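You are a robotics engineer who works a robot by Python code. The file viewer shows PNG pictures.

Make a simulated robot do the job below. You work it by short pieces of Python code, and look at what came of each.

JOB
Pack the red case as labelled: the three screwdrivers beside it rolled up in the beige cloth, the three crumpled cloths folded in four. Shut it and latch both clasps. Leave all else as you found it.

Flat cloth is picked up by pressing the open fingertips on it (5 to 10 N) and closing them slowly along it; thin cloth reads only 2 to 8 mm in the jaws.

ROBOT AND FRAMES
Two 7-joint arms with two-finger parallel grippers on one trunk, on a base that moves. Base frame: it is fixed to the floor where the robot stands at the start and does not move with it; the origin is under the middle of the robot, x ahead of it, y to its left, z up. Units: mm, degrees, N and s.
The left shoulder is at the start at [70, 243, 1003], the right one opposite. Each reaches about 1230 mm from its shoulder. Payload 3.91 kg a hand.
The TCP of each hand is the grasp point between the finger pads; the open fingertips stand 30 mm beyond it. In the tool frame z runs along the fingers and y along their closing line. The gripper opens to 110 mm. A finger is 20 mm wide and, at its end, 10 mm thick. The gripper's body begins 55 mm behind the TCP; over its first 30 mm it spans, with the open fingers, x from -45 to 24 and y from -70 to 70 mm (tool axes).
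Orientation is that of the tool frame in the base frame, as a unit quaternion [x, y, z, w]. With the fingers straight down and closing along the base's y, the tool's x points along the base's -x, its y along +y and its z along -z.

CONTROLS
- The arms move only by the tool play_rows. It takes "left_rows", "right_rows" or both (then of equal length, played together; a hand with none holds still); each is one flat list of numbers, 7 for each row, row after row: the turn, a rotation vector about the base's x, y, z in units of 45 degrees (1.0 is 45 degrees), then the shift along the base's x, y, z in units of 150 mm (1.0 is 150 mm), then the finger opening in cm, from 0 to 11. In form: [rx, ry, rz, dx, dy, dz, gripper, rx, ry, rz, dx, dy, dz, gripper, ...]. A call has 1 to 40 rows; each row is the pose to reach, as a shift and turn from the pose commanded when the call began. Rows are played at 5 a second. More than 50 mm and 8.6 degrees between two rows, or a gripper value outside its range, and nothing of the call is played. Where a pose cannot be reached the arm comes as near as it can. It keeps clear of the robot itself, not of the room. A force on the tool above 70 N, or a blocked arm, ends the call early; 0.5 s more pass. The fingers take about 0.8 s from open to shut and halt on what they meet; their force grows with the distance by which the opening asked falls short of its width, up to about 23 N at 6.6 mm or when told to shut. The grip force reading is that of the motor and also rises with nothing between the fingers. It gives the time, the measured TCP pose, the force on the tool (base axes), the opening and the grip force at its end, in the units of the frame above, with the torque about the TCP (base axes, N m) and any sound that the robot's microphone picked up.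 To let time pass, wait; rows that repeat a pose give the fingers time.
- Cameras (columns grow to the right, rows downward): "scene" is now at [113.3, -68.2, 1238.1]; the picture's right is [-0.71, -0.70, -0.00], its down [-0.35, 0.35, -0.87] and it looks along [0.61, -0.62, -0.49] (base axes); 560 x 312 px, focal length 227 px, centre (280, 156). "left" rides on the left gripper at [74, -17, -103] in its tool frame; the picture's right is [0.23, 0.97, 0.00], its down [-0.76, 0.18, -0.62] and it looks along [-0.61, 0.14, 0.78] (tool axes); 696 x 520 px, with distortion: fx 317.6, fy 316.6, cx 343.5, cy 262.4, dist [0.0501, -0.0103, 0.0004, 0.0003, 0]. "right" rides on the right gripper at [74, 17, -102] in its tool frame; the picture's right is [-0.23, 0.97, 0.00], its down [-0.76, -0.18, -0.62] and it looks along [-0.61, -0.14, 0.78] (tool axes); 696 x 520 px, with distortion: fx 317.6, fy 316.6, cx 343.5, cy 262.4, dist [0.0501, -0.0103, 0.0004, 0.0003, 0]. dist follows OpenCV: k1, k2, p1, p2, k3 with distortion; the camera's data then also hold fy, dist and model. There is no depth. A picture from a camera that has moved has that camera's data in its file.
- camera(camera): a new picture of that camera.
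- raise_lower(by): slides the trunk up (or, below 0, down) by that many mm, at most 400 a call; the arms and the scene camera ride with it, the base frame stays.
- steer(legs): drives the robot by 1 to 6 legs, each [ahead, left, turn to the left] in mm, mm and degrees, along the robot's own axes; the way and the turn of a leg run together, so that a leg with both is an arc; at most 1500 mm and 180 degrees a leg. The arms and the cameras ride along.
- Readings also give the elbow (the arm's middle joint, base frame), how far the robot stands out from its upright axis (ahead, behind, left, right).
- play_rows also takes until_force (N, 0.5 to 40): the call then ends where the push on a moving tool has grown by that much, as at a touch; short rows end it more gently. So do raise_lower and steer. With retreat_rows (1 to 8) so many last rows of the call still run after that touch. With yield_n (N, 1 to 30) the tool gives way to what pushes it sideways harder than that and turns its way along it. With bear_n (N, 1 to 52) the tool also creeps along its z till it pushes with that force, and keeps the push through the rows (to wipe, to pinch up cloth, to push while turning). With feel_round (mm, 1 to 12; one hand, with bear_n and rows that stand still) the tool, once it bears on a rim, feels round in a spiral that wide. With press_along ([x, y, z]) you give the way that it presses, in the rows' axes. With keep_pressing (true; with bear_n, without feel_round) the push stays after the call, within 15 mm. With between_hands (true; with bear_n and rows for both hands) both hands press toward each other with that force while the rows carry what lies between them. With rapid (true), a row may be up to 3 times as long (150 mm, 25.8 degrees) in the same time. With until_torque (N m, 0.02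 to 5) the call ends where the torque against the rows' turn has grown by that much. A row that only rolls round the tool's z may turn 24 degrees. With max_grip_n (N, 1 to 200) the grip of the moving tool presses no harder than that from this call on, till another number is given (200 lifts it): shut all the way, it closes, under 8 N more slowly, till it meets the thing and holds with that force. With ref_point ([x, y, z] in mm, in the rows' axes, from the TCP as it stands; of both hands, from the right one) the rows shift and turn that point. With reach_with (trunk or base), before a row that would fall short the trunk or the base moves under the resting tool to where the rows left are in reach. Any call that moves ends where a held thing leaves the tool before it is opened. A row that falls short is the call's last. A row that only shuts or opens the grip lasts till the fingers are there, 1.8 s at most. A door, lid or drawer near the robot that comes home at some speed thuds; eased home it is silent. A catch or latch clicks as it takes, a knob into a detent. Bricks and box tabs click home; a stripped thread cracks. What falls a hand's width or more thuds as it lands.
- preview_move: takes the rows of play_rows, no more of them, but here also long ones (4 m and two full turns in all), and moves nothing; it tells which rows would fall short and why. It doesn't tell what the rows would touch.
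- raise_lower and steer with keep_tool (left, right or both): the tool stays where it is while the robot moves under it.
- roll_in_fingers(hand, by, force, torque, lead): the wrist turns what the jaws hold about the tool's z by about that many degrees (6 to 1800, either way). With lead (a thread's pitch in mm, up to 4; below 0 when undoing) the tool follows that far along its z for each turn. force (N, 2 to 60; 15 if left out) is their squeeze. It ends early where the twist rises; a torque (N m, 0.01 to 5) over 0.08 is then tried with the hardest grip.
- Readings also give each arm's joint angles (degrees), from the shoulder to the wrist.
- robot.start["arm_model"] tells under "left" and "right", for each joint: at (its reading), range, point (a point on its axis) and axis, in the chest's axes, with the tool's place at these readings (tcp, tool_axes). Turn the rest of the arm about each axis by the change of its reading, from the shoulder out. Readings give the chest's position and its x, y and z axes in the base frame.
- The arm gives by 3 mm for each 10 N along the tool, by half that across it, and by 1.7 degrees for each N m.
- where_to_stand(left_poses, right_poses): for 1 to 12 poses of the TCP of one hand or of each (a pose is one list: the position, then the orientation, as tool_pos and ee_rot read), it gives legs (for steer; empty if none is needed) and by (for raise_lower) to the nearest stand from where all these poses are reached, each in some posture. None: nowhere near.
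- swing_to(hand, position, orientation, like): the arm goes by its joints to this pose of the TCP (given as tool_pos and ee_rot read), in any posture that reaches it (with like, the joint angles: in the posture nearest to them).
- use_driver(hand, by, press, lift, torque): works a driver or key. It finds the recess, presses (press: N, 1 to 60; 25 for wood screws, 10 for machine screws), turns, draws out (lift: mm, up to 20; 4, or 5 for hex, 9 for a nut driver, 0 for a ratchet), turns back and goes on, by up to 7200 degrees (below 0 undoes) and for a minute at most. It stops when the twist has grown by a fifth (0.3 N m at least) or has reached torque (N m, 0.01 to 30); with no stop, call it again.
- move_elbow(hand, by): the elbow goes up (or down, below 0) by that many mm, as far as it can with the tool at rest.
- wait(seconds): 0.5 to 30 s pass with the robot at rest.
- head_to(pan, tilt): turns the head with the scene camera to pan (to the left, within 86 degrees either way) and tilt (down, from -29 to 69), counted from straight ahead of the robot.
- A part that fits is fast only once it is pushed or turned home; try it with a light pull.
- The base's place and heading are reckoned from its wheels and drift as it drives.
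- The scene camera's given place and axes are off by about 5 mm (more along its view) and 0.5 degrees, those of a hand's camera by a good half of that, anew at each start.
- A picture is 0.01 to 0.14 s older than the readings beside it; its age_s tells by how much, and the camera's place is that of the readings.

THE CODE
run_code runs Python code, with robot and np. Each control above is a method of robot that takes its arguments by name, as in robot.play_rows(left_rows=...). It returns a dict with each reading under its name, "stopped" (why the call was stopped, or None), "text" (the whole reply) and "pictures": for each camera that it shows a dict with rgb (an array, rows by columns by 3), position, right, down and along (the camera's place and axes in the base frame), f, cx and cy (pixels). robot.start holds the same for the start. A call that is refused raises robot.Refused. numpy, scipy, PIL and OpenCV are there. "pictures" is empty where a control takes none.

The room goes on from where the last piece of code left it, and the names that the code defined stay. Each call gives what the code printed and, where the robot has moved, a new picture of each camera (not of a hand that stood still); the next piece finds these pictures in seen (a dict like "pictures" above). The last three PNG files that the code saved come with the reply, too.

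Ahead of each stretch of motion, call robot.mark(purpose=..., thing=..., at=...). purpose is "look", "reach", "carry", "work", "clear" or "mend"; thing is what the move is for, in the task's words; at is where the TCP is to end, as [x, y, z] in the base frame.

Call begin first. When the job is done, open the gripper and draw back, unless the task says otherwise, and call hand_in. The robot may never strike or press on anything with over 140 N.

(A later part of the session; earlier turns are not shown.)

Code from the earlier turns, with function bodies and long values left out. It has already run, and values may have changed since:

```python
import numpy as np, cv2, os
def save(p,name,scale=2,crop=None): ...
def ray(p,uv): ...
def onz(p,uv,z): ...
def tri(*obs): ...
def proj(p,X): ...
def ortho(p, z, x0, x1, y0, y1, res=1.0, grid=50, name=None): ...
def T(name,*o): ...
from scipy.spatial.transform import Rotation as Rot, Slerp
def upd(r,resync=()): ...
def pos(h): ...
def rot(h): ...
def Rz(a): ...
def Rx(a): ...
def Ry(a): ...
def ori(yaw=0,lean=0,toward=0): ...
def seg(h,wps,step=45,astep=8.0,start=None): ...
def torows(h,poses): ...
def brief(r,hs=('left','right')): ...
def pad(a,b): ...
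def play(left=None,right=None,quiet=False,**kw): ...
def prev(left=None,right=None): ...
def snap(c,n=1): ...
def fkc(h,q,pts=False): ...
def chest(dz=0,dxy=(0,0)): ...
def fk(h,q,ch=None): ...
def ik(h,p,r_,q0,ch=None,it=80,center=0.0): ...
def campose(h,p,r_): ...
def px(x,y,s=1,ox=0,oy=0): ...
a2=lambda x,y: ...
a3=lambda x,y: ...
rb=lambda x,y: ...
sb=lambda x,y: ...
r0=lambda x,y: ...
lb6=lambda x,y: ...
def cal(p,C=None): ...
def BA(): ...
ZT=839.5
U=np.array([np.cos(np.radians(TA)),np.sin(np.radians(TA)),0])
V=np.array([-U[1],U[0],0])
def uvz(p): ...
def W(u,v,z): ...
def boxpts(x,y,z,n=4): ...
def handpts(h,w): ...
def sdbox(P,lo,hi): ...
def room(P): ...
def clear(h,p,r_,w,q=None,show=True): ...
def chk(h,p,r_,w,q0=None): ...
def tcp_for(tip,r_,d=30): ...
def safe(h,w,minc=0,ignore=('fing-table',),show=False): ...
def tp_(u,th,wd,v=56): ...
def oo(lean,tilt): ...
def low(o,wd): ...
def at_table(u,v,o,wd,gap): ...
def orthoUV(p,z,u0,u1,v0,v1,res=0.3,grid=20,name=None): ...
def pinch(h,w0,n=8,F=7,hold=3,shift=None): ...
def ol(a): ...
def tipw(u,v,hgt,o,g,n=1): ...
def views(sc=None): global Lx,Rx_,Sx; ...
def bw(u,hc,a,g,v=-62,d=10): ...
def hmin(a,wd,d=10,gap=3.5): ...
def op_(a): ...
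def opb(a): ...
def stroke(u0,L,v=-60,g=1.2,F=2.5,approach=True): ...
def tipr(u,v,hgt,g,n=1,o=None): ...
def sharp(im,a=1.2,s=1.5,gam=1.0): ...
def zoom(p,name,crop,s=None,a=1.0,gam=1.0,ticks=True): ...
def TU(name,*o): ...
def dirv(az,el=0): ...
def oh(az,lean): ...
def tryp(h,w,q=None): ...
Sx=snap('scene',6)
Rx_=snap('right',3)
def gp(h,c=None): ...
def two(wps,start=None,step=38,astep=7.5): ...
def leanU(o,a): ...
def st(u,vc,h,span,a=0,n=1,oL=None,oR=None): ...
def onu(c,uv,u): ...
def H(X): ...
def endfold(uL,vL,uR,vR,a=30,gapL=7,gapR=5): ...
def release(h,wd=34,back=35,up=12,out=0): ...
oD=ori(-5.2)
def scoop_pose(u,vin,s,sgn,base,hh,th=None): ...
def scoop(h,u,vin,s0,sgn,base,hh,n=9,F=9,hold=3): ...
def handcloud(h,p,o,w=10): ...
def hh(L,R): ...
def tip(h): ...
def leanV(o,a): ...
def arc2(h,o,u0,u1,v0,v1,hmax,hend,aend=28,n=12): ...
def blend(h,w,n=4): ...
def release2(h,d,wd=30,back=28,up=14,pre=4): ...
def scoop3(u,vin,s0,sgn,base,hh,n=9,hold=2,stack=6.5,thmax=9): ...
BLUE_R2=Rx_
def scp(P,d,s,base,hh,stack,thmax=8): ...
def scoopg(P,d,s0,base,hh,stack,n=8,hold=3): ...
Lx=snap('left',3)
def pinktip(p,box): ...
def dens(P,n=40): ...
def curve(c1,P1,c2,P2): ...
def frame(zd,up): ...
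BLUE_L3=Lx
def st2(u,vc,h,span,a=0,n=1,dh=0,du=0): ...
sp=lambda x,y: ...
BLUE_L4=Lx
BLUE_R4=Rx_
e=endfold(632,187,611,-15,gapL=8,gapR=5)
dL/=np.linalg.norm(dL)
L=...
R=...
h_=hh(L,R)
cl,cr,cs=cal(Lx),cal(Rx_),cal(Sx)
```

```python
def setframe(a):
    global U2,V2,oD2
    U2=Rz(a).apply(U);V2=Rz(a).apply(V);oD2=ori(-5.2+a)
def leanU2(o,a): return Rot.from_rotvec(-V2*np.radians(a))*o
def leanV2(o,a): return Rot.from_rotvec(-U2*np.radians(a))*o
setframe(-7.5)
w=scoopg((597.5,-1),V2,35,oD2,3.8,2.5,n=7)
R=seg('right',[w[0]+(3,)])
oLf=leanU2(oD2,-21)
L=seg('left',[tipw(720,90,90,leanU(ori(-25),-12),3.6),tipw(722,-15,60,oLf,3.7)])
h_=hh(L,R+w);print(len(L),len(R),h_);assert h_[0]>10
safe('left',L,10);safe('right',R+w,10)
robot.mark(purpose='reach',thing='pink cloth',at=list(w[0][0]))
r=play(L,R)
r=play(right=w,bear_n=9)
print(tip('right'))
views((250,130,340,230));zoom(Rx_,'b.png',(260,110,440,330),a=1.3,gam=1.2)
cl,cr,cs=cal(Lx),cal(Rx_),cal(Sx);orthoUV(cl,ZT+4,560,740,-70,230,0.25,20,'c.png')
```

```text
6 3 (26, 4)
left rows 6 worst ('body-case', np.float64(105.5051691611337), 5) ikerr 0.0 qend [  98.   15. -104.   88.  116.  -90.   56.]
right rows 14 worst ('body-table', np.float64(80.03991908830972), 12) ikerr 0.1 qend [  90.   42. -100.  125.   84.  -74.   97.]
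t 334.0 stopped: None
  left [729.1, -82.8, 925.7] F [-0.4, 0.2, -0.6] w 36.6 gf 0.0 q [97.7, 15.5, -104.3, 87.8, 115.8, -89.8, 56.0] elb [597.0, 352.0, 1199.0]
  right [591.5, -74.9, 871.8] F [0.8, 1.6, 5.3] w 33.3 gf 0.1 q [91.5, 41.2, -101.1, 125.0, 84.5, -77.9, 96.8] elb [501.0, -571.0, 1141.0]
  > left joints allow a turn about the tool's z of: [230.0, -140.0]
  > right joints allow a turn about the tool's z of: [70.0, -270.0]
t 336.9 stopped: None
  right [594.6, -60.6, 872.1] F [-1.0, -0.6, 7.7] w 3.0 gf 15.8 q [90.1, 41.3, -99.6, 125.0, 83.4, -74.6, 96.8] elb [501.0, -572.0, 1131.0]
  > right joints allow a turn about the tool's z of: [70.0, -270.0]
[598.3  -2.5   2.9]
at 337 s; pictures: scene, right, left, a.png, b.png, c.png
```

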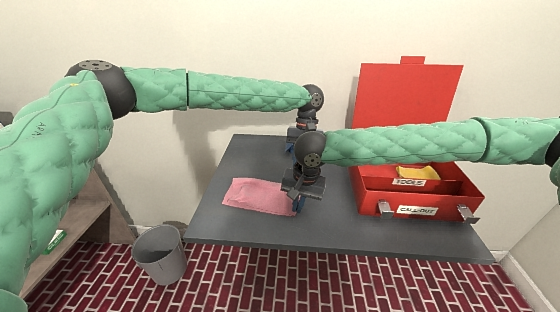

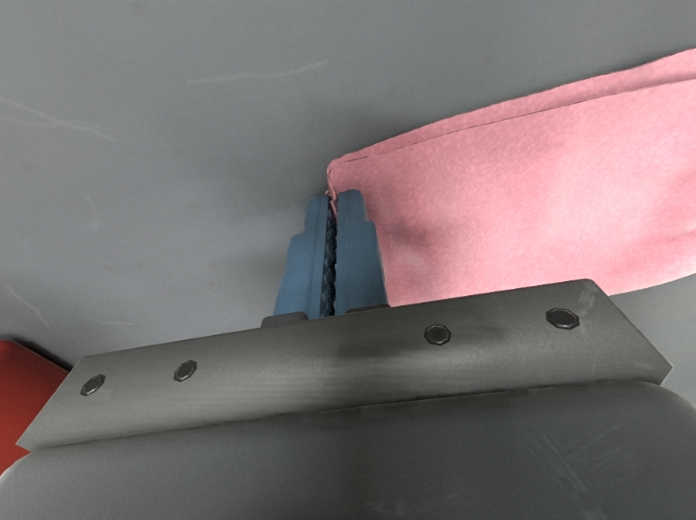

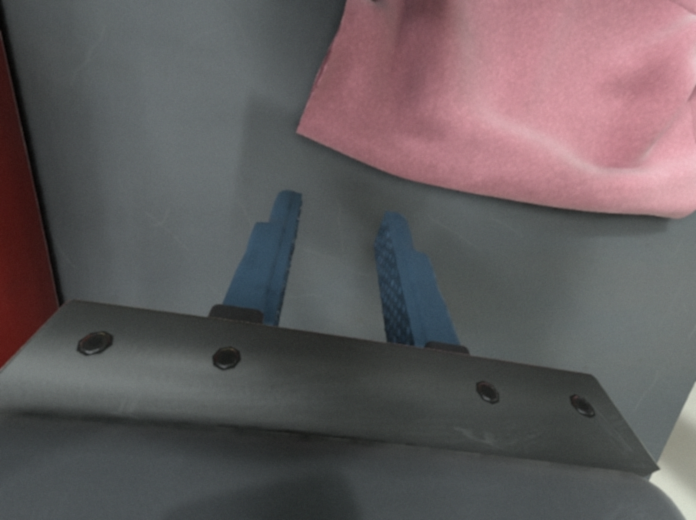

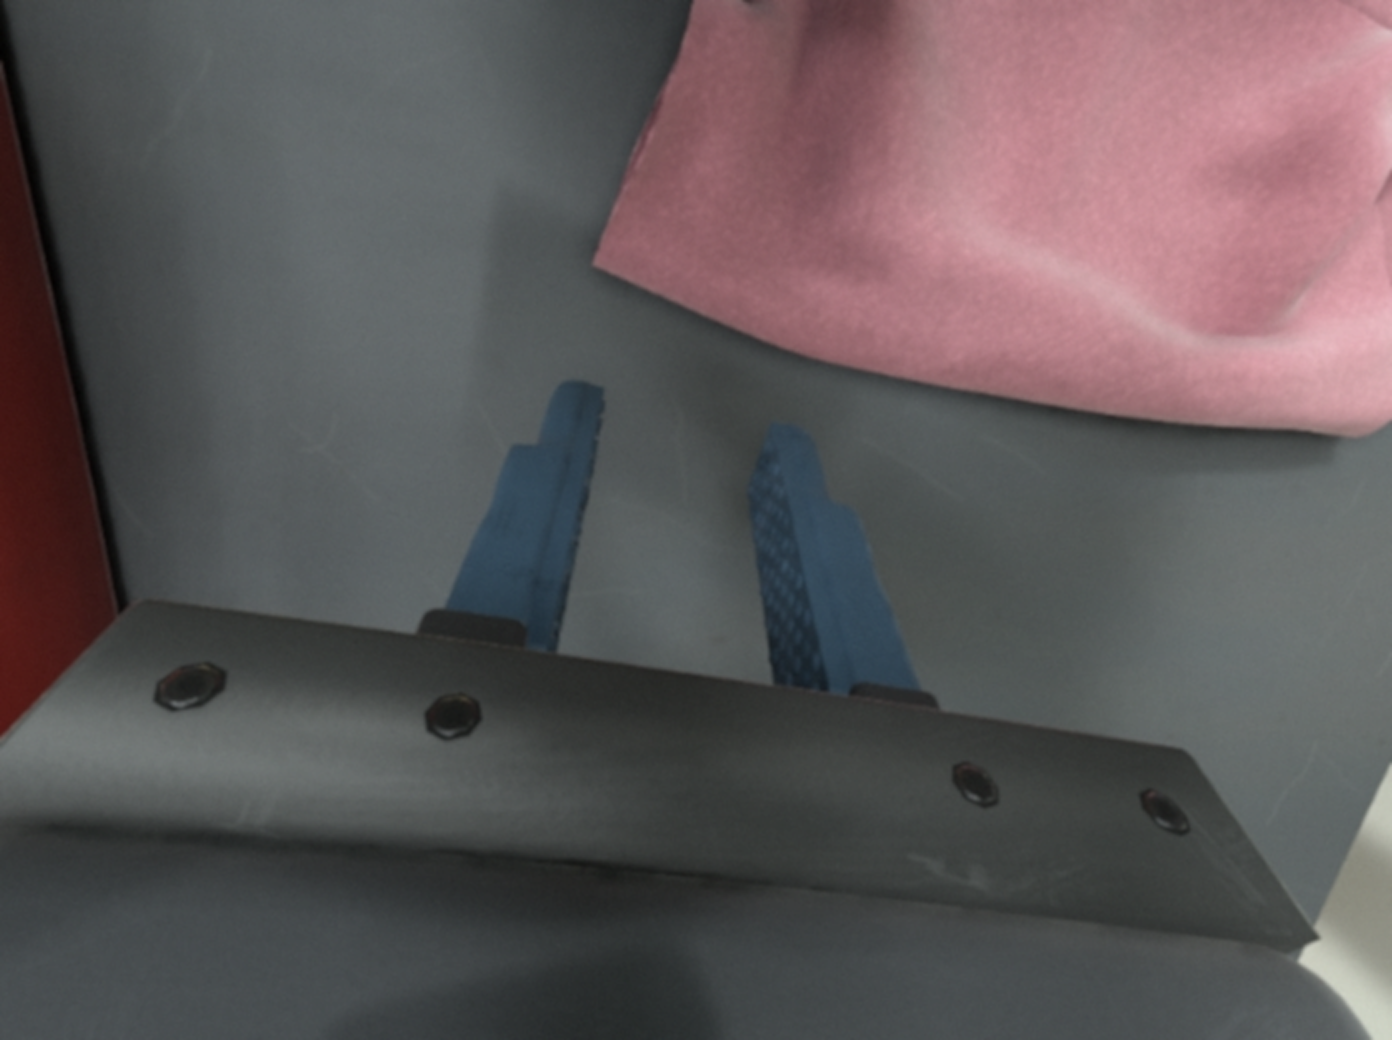

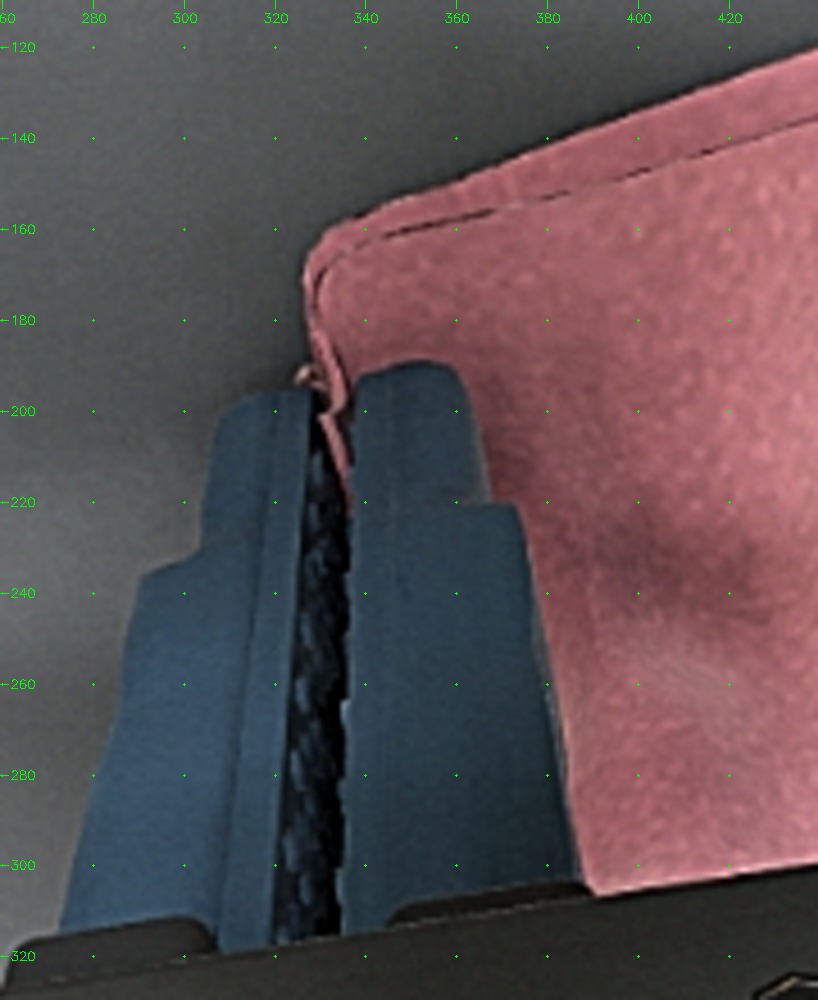

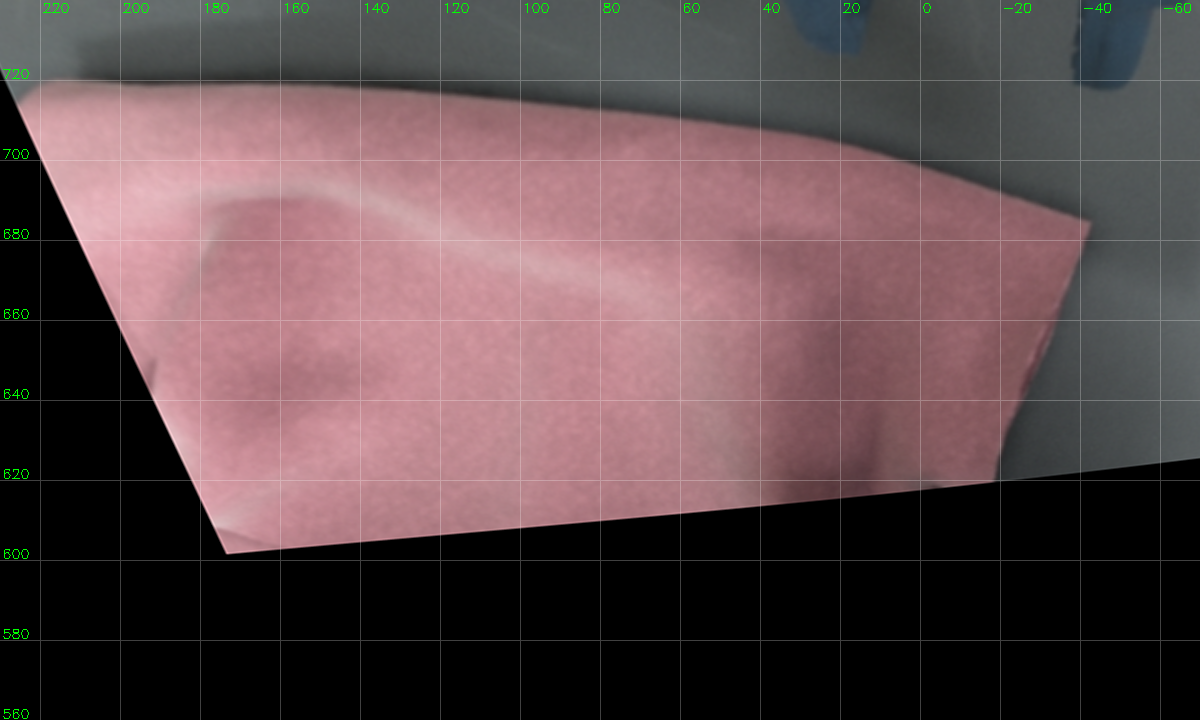

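```python
setframe(-9)
oLf=leanU2(oD2,-22);oRn=leanU2(ori(-12.7),20)
w=scoopg((679,-11),V2,38,oLf,8.5,2.0,n=7,hold=4)
p,o,g=w[0];print(H(p+o.apply([-10,-19,30])),H(p+o.apply([-10,19,30])))
R=seg('right',[tipw(598,-2,10,oRn,0,4)])
L=seg('left',[tipw(700,-25,40,oLf,3.8,3),w[0]+(3,)])
h_=hh(L+w,R);print(len(L),len(R),h_);assert h_[0]>10
safe('left',L+w,10);safe('right',R,10)
robot.mark(purpose='reach',thing='pink cloth',at=list(w[0][0]))
r=play(L,R)
r=play(left=w,bear_n=7)
print(tip('left'))
views((190,130,340,230));zoom(Lx,'b.png',(260,60,460,330),a=1.3,gam=1.0)
```

```text
[682.2 -49.8   3.2] [688.2 -12.3   4.8]
6 4 (22, 16)
left rows 18 worst ('body-table', np.float64(61.91753862185226), 16) ikerr 0.2 qend [  98.   14. -109.   93.  113.  -90.   62.]
right rows 4 worst ('body-table', np.float64(80.71462287914198), 0) ikerr 0.0 qend [  95.   35. -105.  131.   66.  -85.  111.]
t 338.6 stopped: None
  left [681.3, -94.6, 872.9] F [-0.5, 0.1, -0.6] w 36.6 gf 0.0 q [95.8, 14.4, -106.9, 92.6, 113.4, -86.9, 59.8] elb [601.0, 342.0, 1180.0]
  right [585.3, -53.4, 875.4] F [-0.1, -0.2, 2.9] w 2.6 gf 15.5 q [94.2, 35.2, -105.3, 130.6, 65.3, -85.4, 111.1] elb [532.0, -525.0, 1161.0]
  > left joints allow a turn about the tool's z of: [230.0, -140.0]
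  > right joints allow a turn about the tool's z of: [80.0, -300.0]
t 341.5 stopped: None
  left [683.1, -80.2, 872.6] F [-3.4, -5.2, 8.5] w 8.6 gf 16.8 q [96.9, 13.9, -108.5, 92.6, 112.3, -89.8, 61.4] elb [601.0, 338.0, 1189.0]
  > left joints allow a turn about the tool's z of: [230.0, -130.0]
[677.  -12.6   5.5]
at 342 s; pictures: scene, right, left, a.png, c.png, b.png
```

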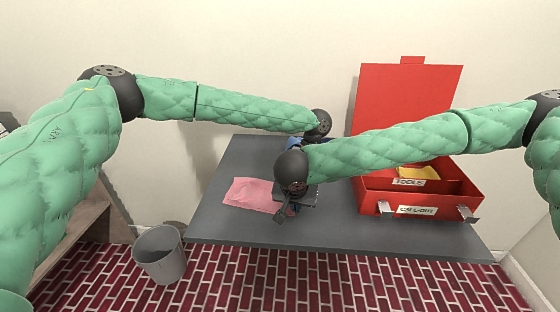

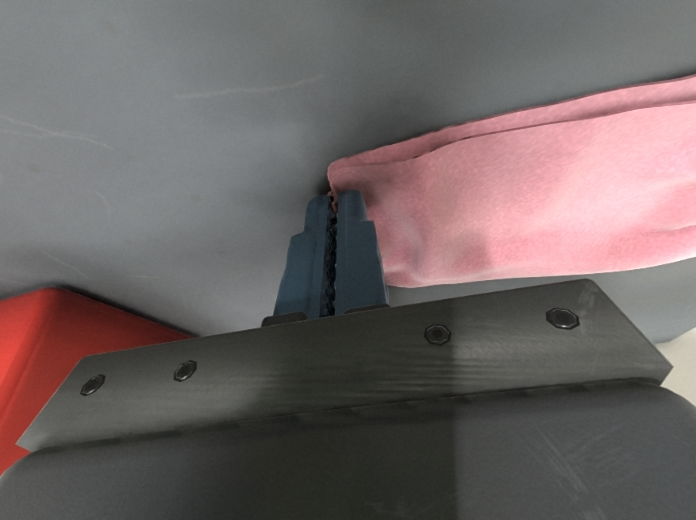

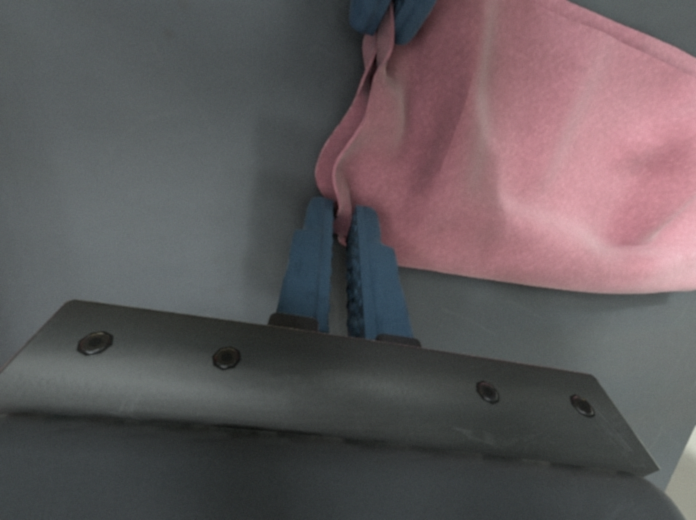

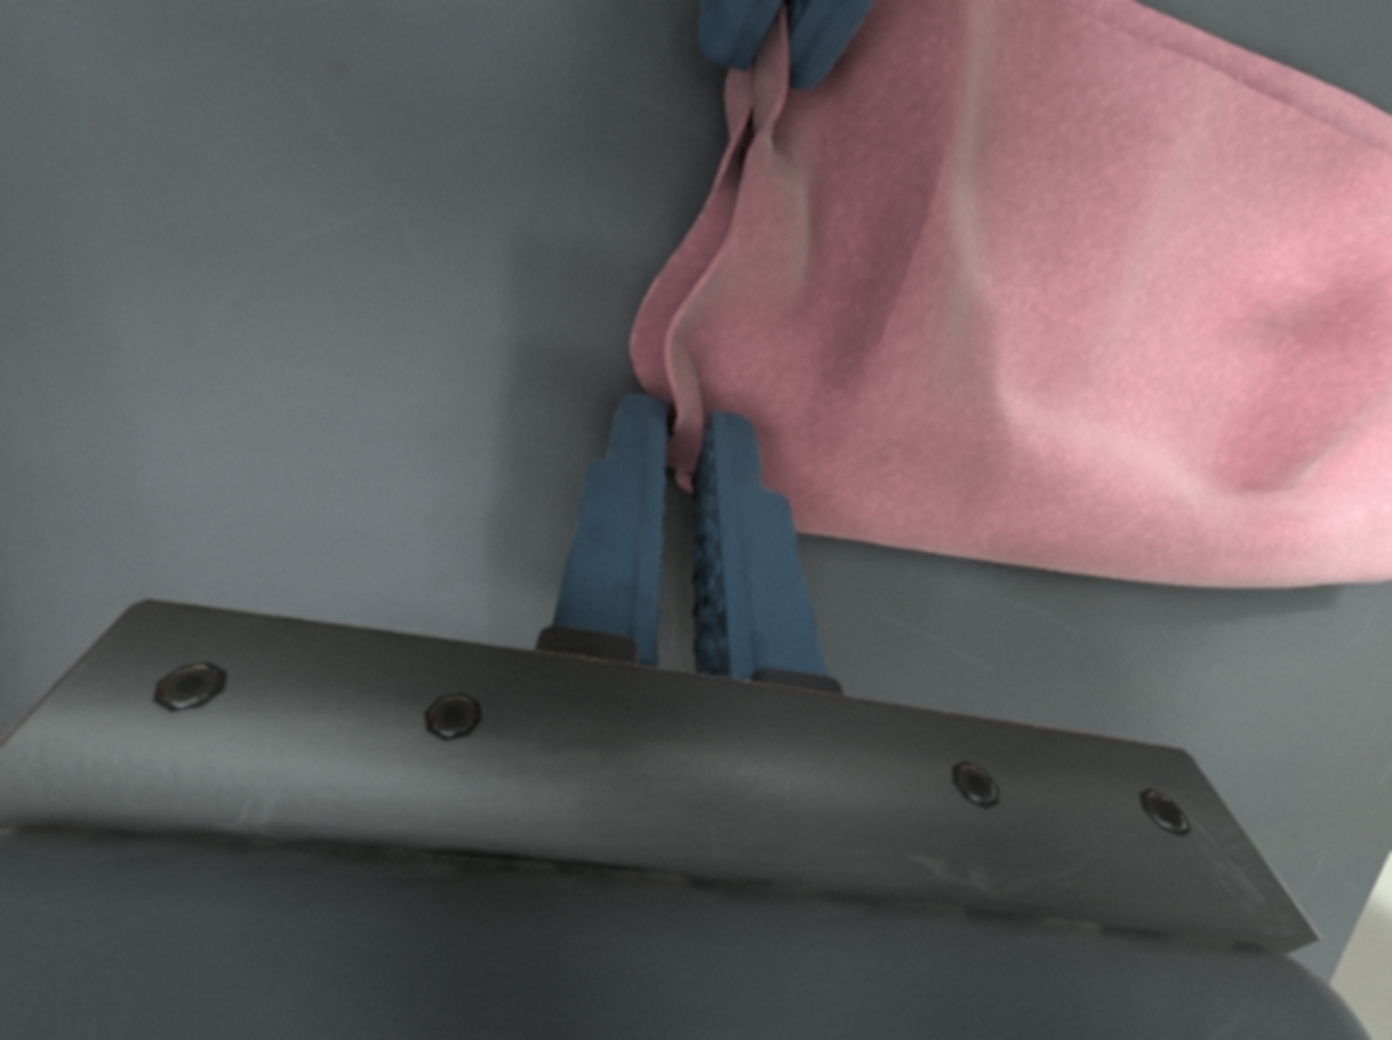

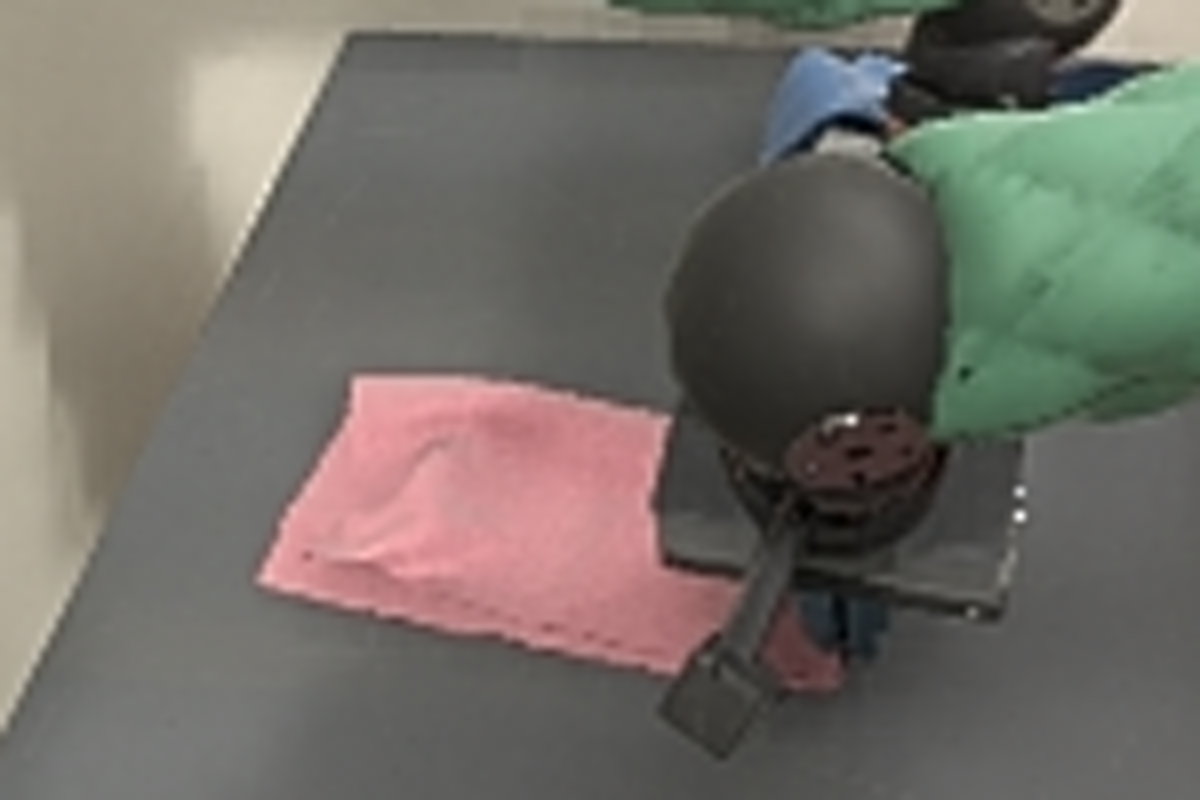

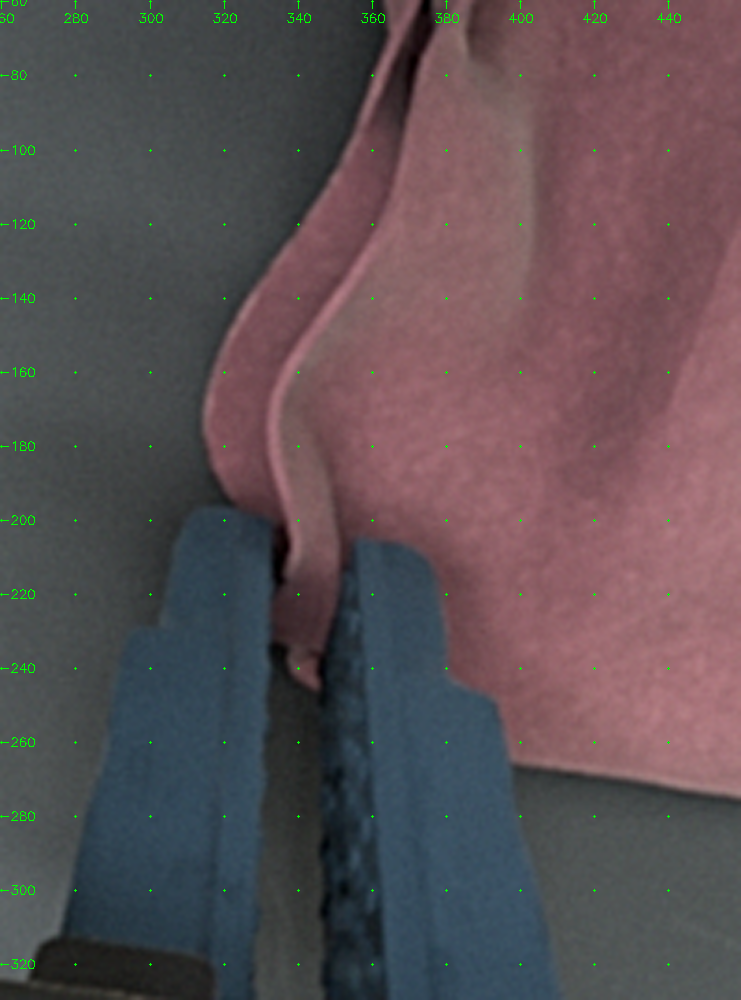

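```python
cl,cr,cs=cal(Lx),cal(Rx_),cal(Sx)
sp=lambda x,y:(190+x/8-.5,130+y/8-.5)
Dn=onz(cs,sp(257,583),ZT+2);Df=onz(cs,sp(353,379),ZT+10);print(H(Dn),H(Df))
def arc3(o,P0,P1,hmax,hend,aend=25,n=12,h0=8):
    w=[];P0=np.array(P0,float);P1=np.array(P1,float)
    for i in range(1,n+1):
        t=i/n;ph=np.pi*t;f=0.45*t+0.55*(1-np.cos(ph))/2
        oo=leanV2(o,aend*t);P=P0+(P1-P0)*f
        w.append((tcp_for(W(P[0],P[1],ZT+h0+(hend-h0)*t+(hmax-10)*np.sin(ph)),oo),oo,0.0))
    return w
PR=H(Dn+U2*21-V2*29)[:2];PL=H(Df-U2*12-V2*25)[:2];print(PR,PL,np.linalg.norm(PR-PL))
setframe(-6)
L=blend('left',arc3(leanU2(oD2,-21),tip('left')[:2],PL,92,20))
R=blend('right',arc3(leanU2(oD2,18),tip('right')[:2],PR,90,18))
h_=hh(L,R);print(h_);assert h_[0]>10
safe('left',L,10);safe('right',R,10);prev(L,R)
```

```text
[608.9 224.2   2. ] [719.9 213.6  10. ]
[625.1 192.2] [704.2 190.8] 79.11238841041272
(18, 3)
left rows 12 worst ('body-table', np.float64(53.214587112953154), 11) ikerr 0.0 qend [ 89.  42. -98.  97. 121. -82.  34.]
right rows 12 worst ('body-table', np.float64(60.45495464446287), 11) ikerr 0.0 qend [  97.    4. -107.  102.   84. -102.  105.]
every row is in reach
at 342 s; pictures: scene
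```

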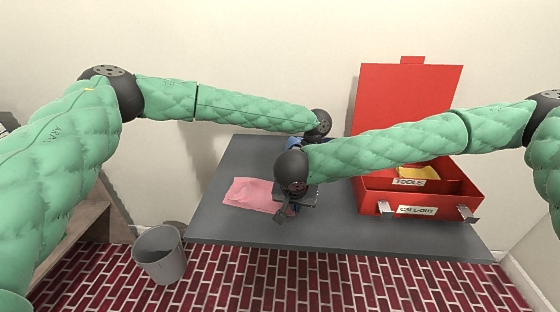

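```python
PR=PR+[-5,1];PL=PL+[4,0]
L=blend('left',arc3(leanU2(oD2,-21),tip('left')[:2],PL,92,20))
R=blend('right',arc3(leanU2(oD2,18),tip('right')[:2],PR,90,18))
h_=hh(L,R);assert h_[0]>10
robot.mark(purpose='work',thing='pink cloth',at=list(R[-1][0]))
r=play(L,R)
views((190,130,340,230))
cl,cr,cs=cal(Lx),cal(Rx_),cal(Sx)
```

```text
t 345.1 stopped: None
  left [735.9, 137.2, 881.9] F [-0.4, 0.1, -0.5] w 8.2 gf 15.2 q [89.0, 41.4, -98.7, 95.6, 120.5, -81.9, 33.8] elb [499.0, 573.0, 1125.0]
  right [628.4, 150.7, 881.1] F [-0.2, -0.1, 0.3] w 2.6 gf 15.1 q [99.6, 3.0, -109.5, 102.8, 85.6, -98.2, 105.4] elb [606.0, -236.0, 1216.0]
  > left joints allow a turn about the tool's z of: [210.0, -160.0]
  > right joints allow a turn about the tool's z of: [70.0, -270.0]
at 345 s; pictures: scene, right, left, a.png, b.png, c.png
```

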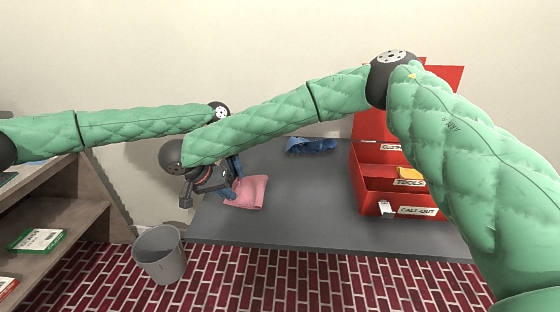

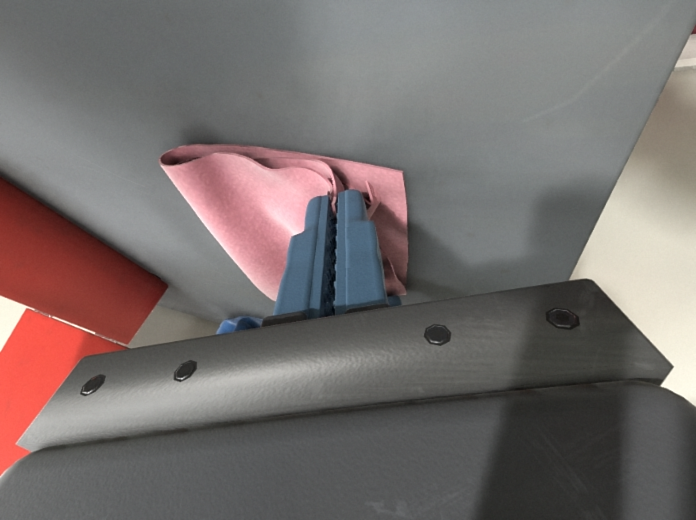

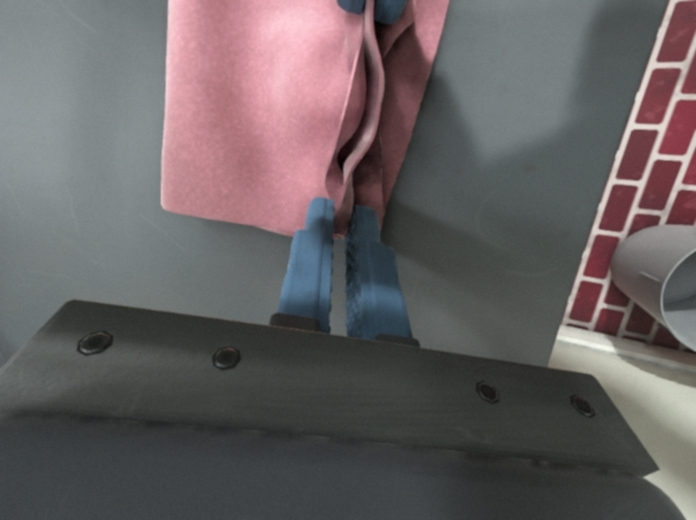

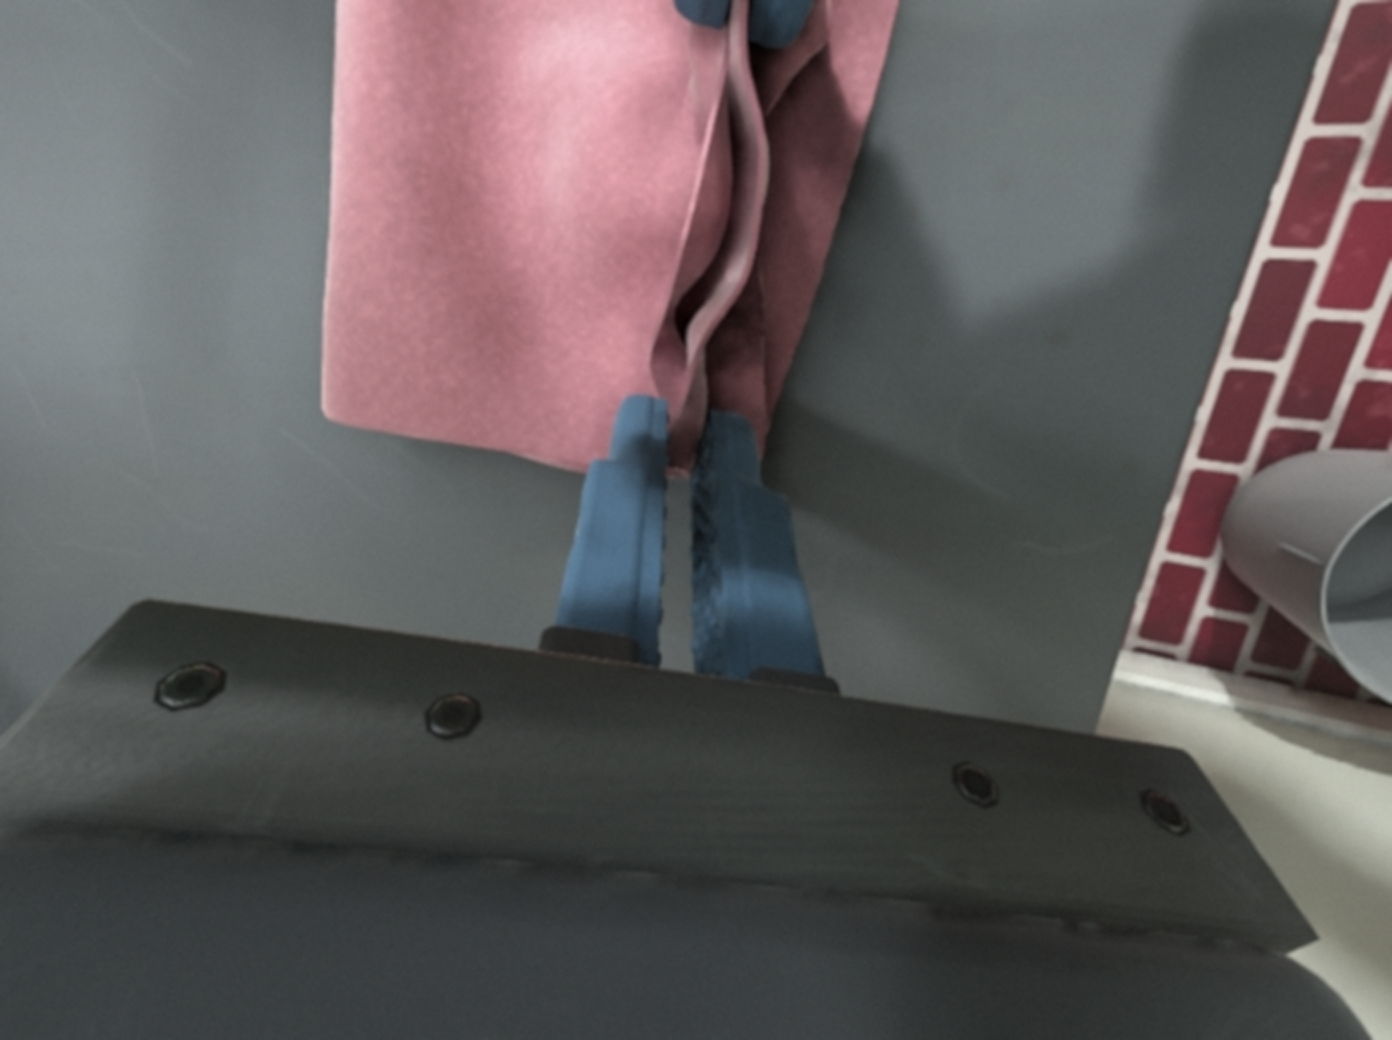

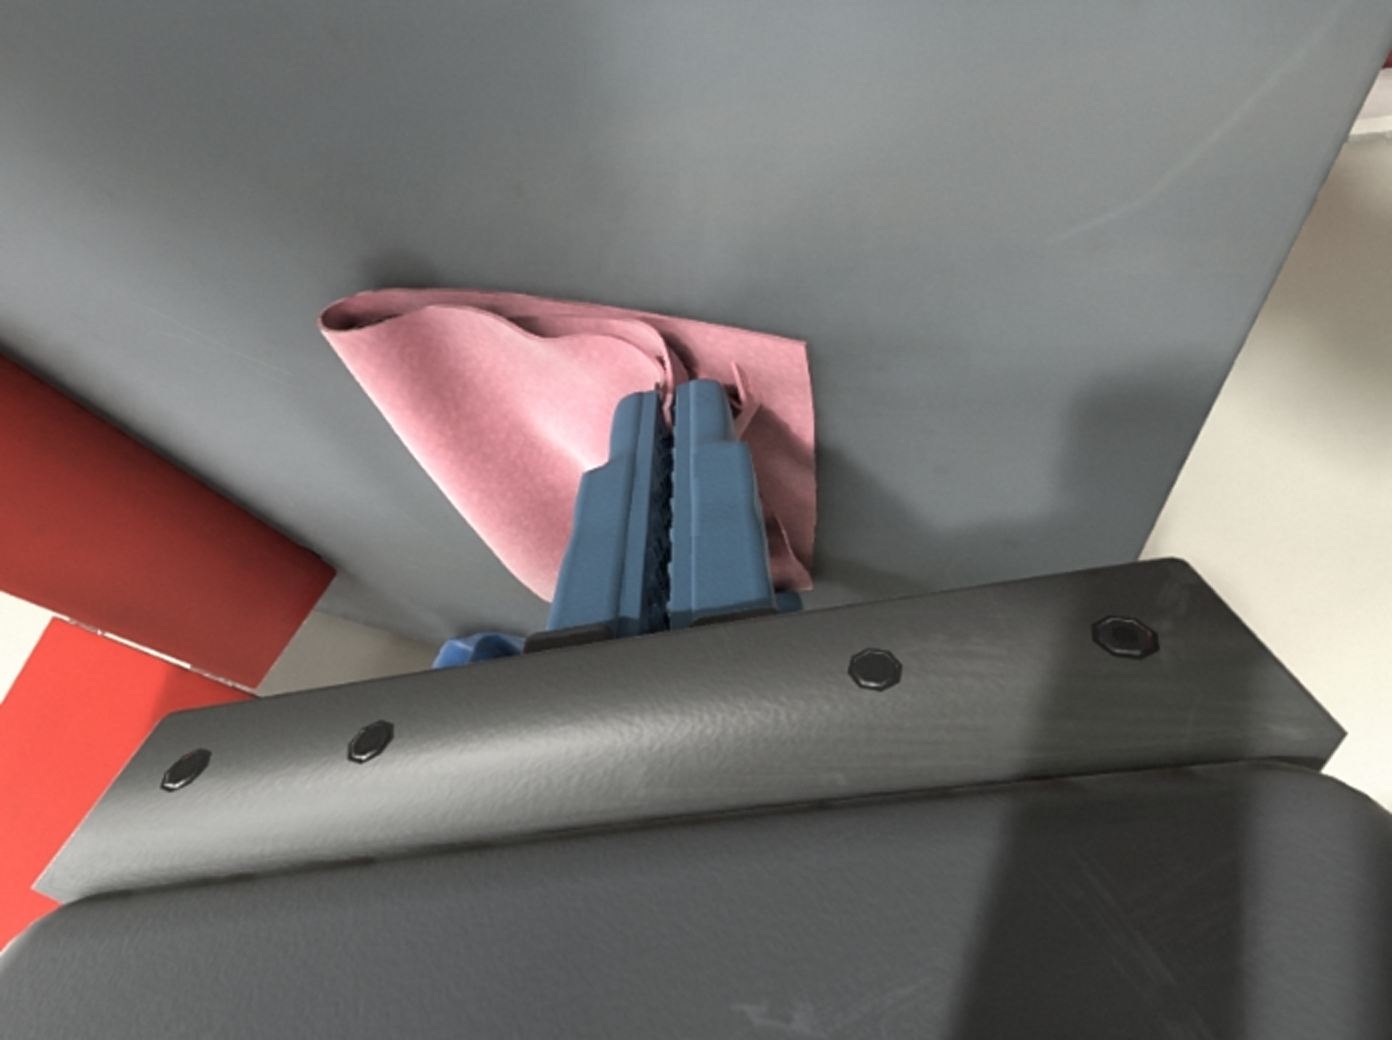

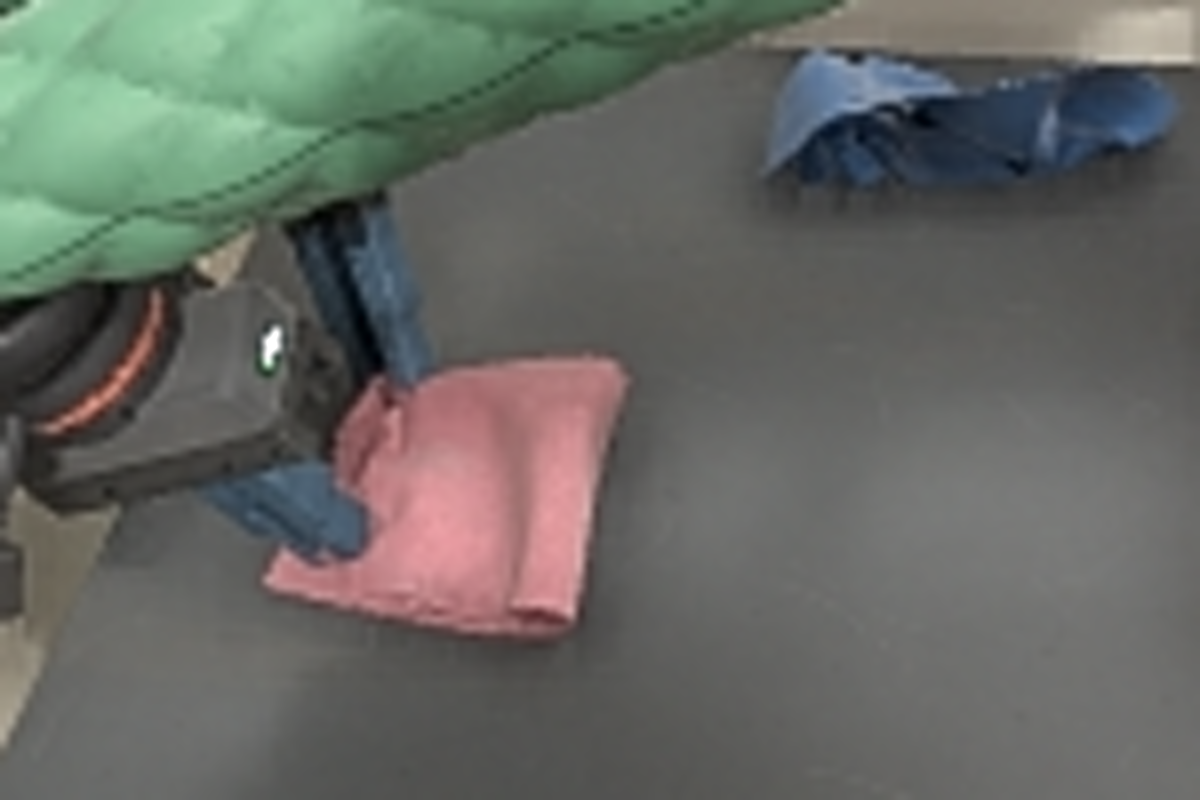

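```python
zoom(BLUE_R4,'a.png',(0,100,230,290),a=1.4,gam=0.8)
zoom(BLUE_L3,'b.png',(480,215,590,325),a=1.8,gam=0.8)
zoom(Sx,'c.png',(280,128,342,160),a=1.2,gam=0.8)
c2,c4,l3,l4=cal(BLUE_R2),cal(BLUE_R4),cal(BLUE_L3),cal(BLUE_L4)
Bc=TU('corner',(c2,(508,189)),(c4,(207.5,224)),(l3,(545.5,224)))
print('up edge');Eu=curve(c2,[(503,202),(493,216),(473,228)],c4,[(207.5,224),(185,227),(168,228),(150,222),(125,209)])
print('low edge');El=curve(l3,[(556,229),(566,231),(574,233)],c2,[(508,189),(507,210),(506,235),(504,252),(499,259)])
```

```text
corner uvh [882.9  50.4   5.3] [2.7, 1.2, 1.5]
up edge
   [886.5  39.2  19.6] [0.0, 0.0]
   [885.4  19.8  43.9] [0.1, 0.1]
   [876.9  -9.   69.3] [0.0, 0.0]
low edge
   [904.   48.6   7.7] [0.2, 0.2]
   [921.2  49.3   6.2] [0.1, 0.1]
   [935.6  49.4   5.6] [0.1, 0.1]
at 345 s; pictures: a.png, b.png, c.png
```

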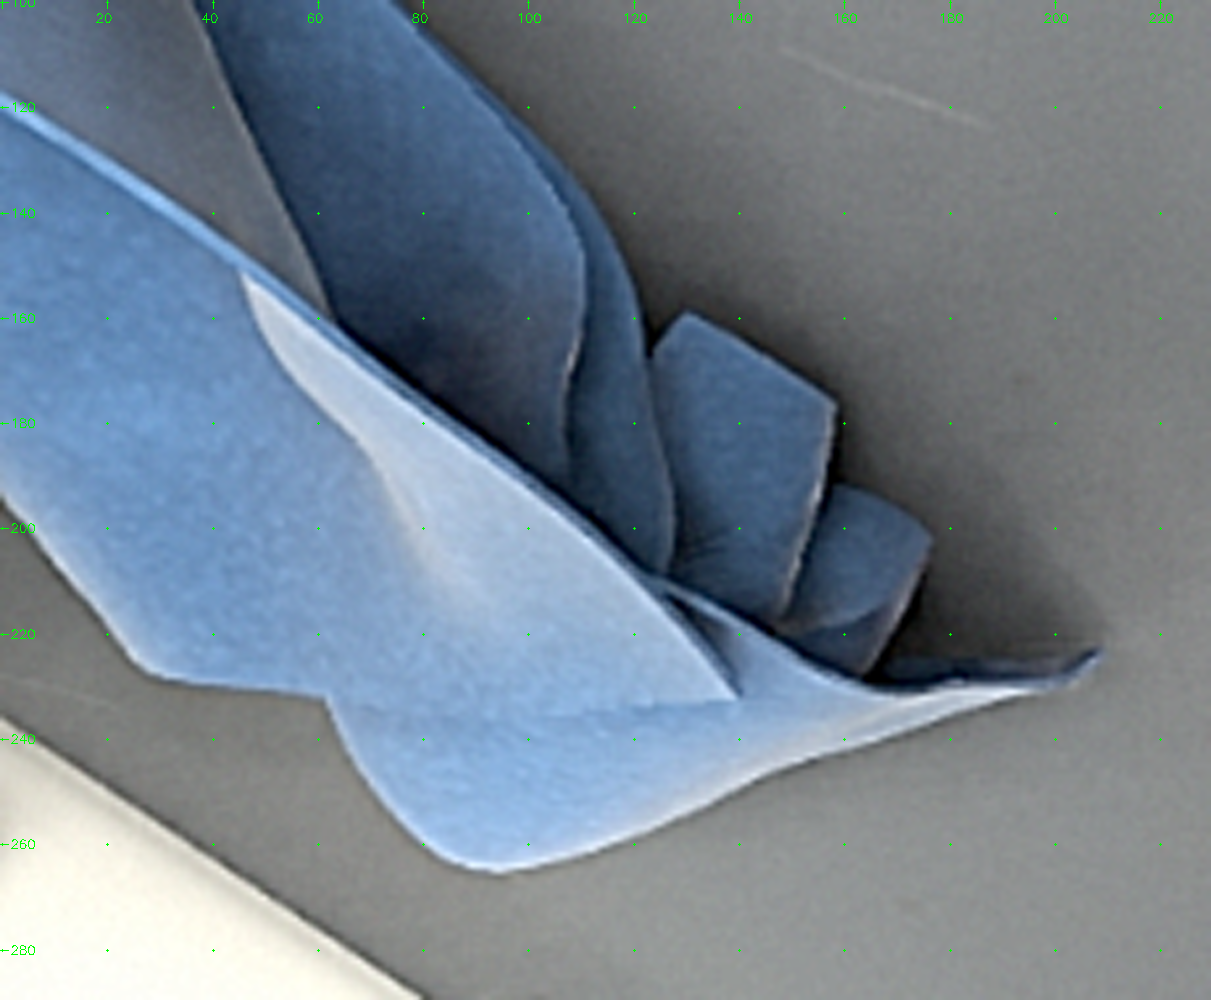

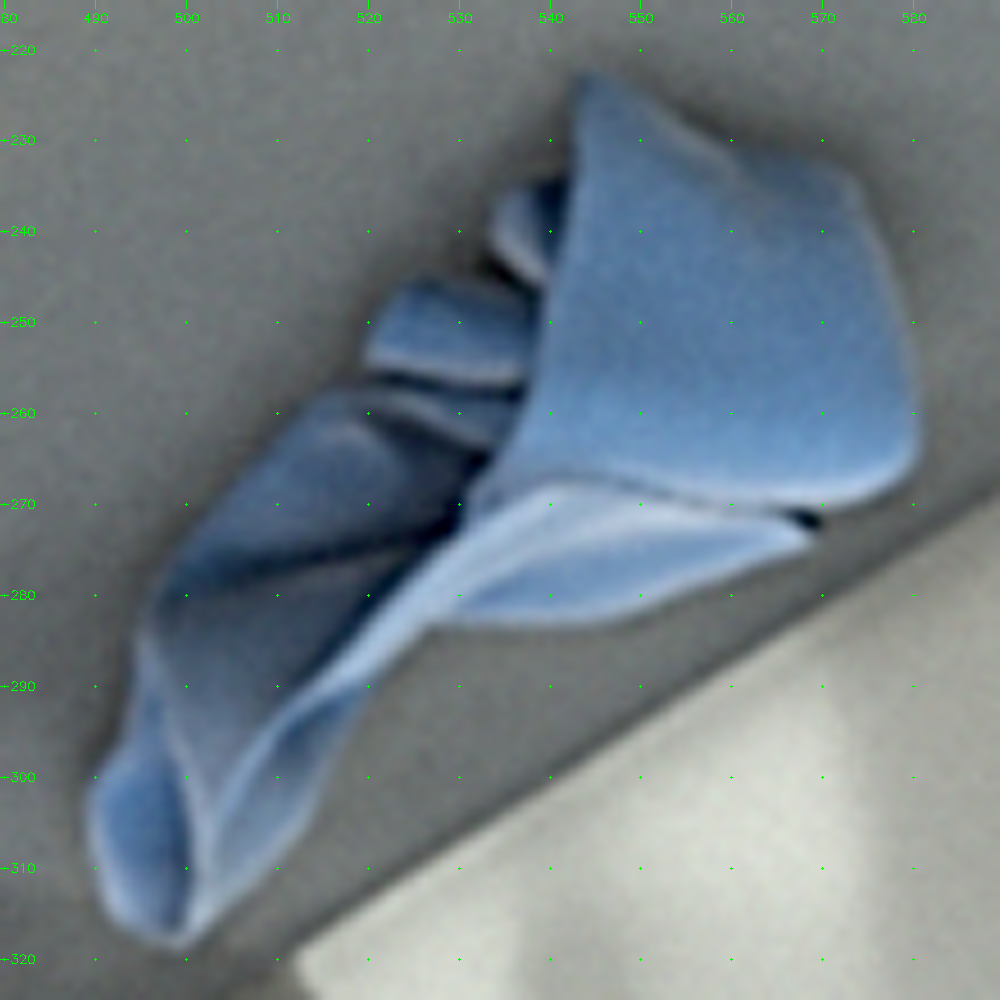

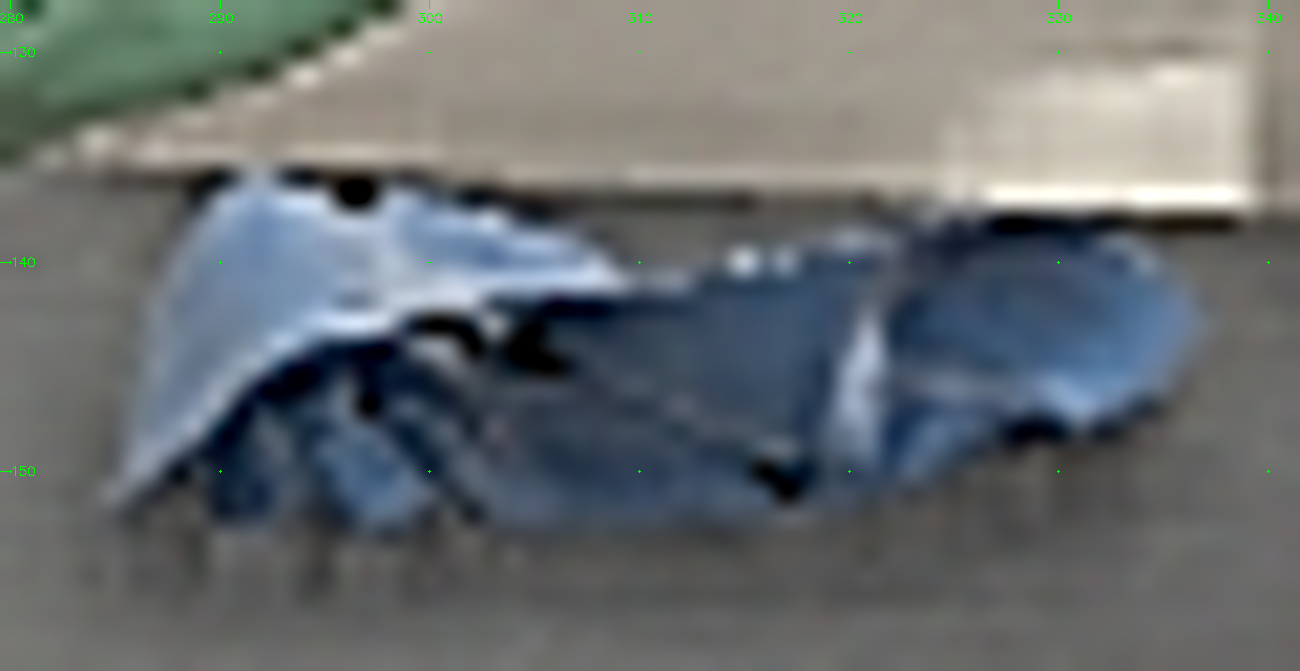

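```python
L=seg('left',release2('left',V2,wd=32,pre=5)+[tipw(770,225,80,leanU(oD,-18),3.2),tipw(850,130,100,ori(-15),3.2),tipw(872,62,85,ori(-20),3.2)])
R=seg('right',release2('right',V2,wd=32,pre=5)+[tipw(605,215,70,leanV(leanU(oD,16),12),3.4,3),tipw(625,160,85,leanU(oD,6),4.2,3),tipw(650,120,80,oD,4.6,2)])
h_=hh(L,R);print(len(L),len(R),h_);assert h_[0]>10
safe('left',L,10);safe('right',R,10)
robot.mark(purpose='clear',thing='pink cloth',at=list(R[-1][0]))
r=play(L,R)
views((190,130,340,230))
cl,cr,cs=cal(Lx),cal(Rx_),cal(Sx)
orthoUV(cr,ZT+8,570,760,50,260,0.2,20,'b.png')
```

```text
14 13 (27, 0)
left rows 14 worst ('body-table', np.float64(55.32767842165663), 0) ikerr 0.2 qend [  99.   19. -102.   80.  100.  -82.   39.]
right rows 13 worst ('body-table', np.float64(62.56804595316635), 0) ikerr 0.3 qend [ 96.  25. -97. 110.  94. -84.  90.]
t 349.3 stopped: None
  left [875.2, -14.2, 950.9] F [-0.5, 0.1, -0.5] w 31.7 gf 0.0 q [98.5, 19.6, -102.7, 80.1, 99.5, -82.0, 39.3] elb [587.0, 390.0, 1205.0]
  right [658.3, 62.2, 946.9] F [0.1, 0.5, 0.1] w 46.9 gf 0.1 q [95.7, 24.1, -96.4, 109.6, 93.4, -84.4, 90.2] elb [576.0, -430.0, 1183.0]
  > left joints allow a turn about the tool's z of: [210.0, -130.0]
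  > right joints allow a turn about the tool's z of: [80.0, -260.0]
at 349 s; pictures: scene, right, left, a.png, c.png, b.png
```

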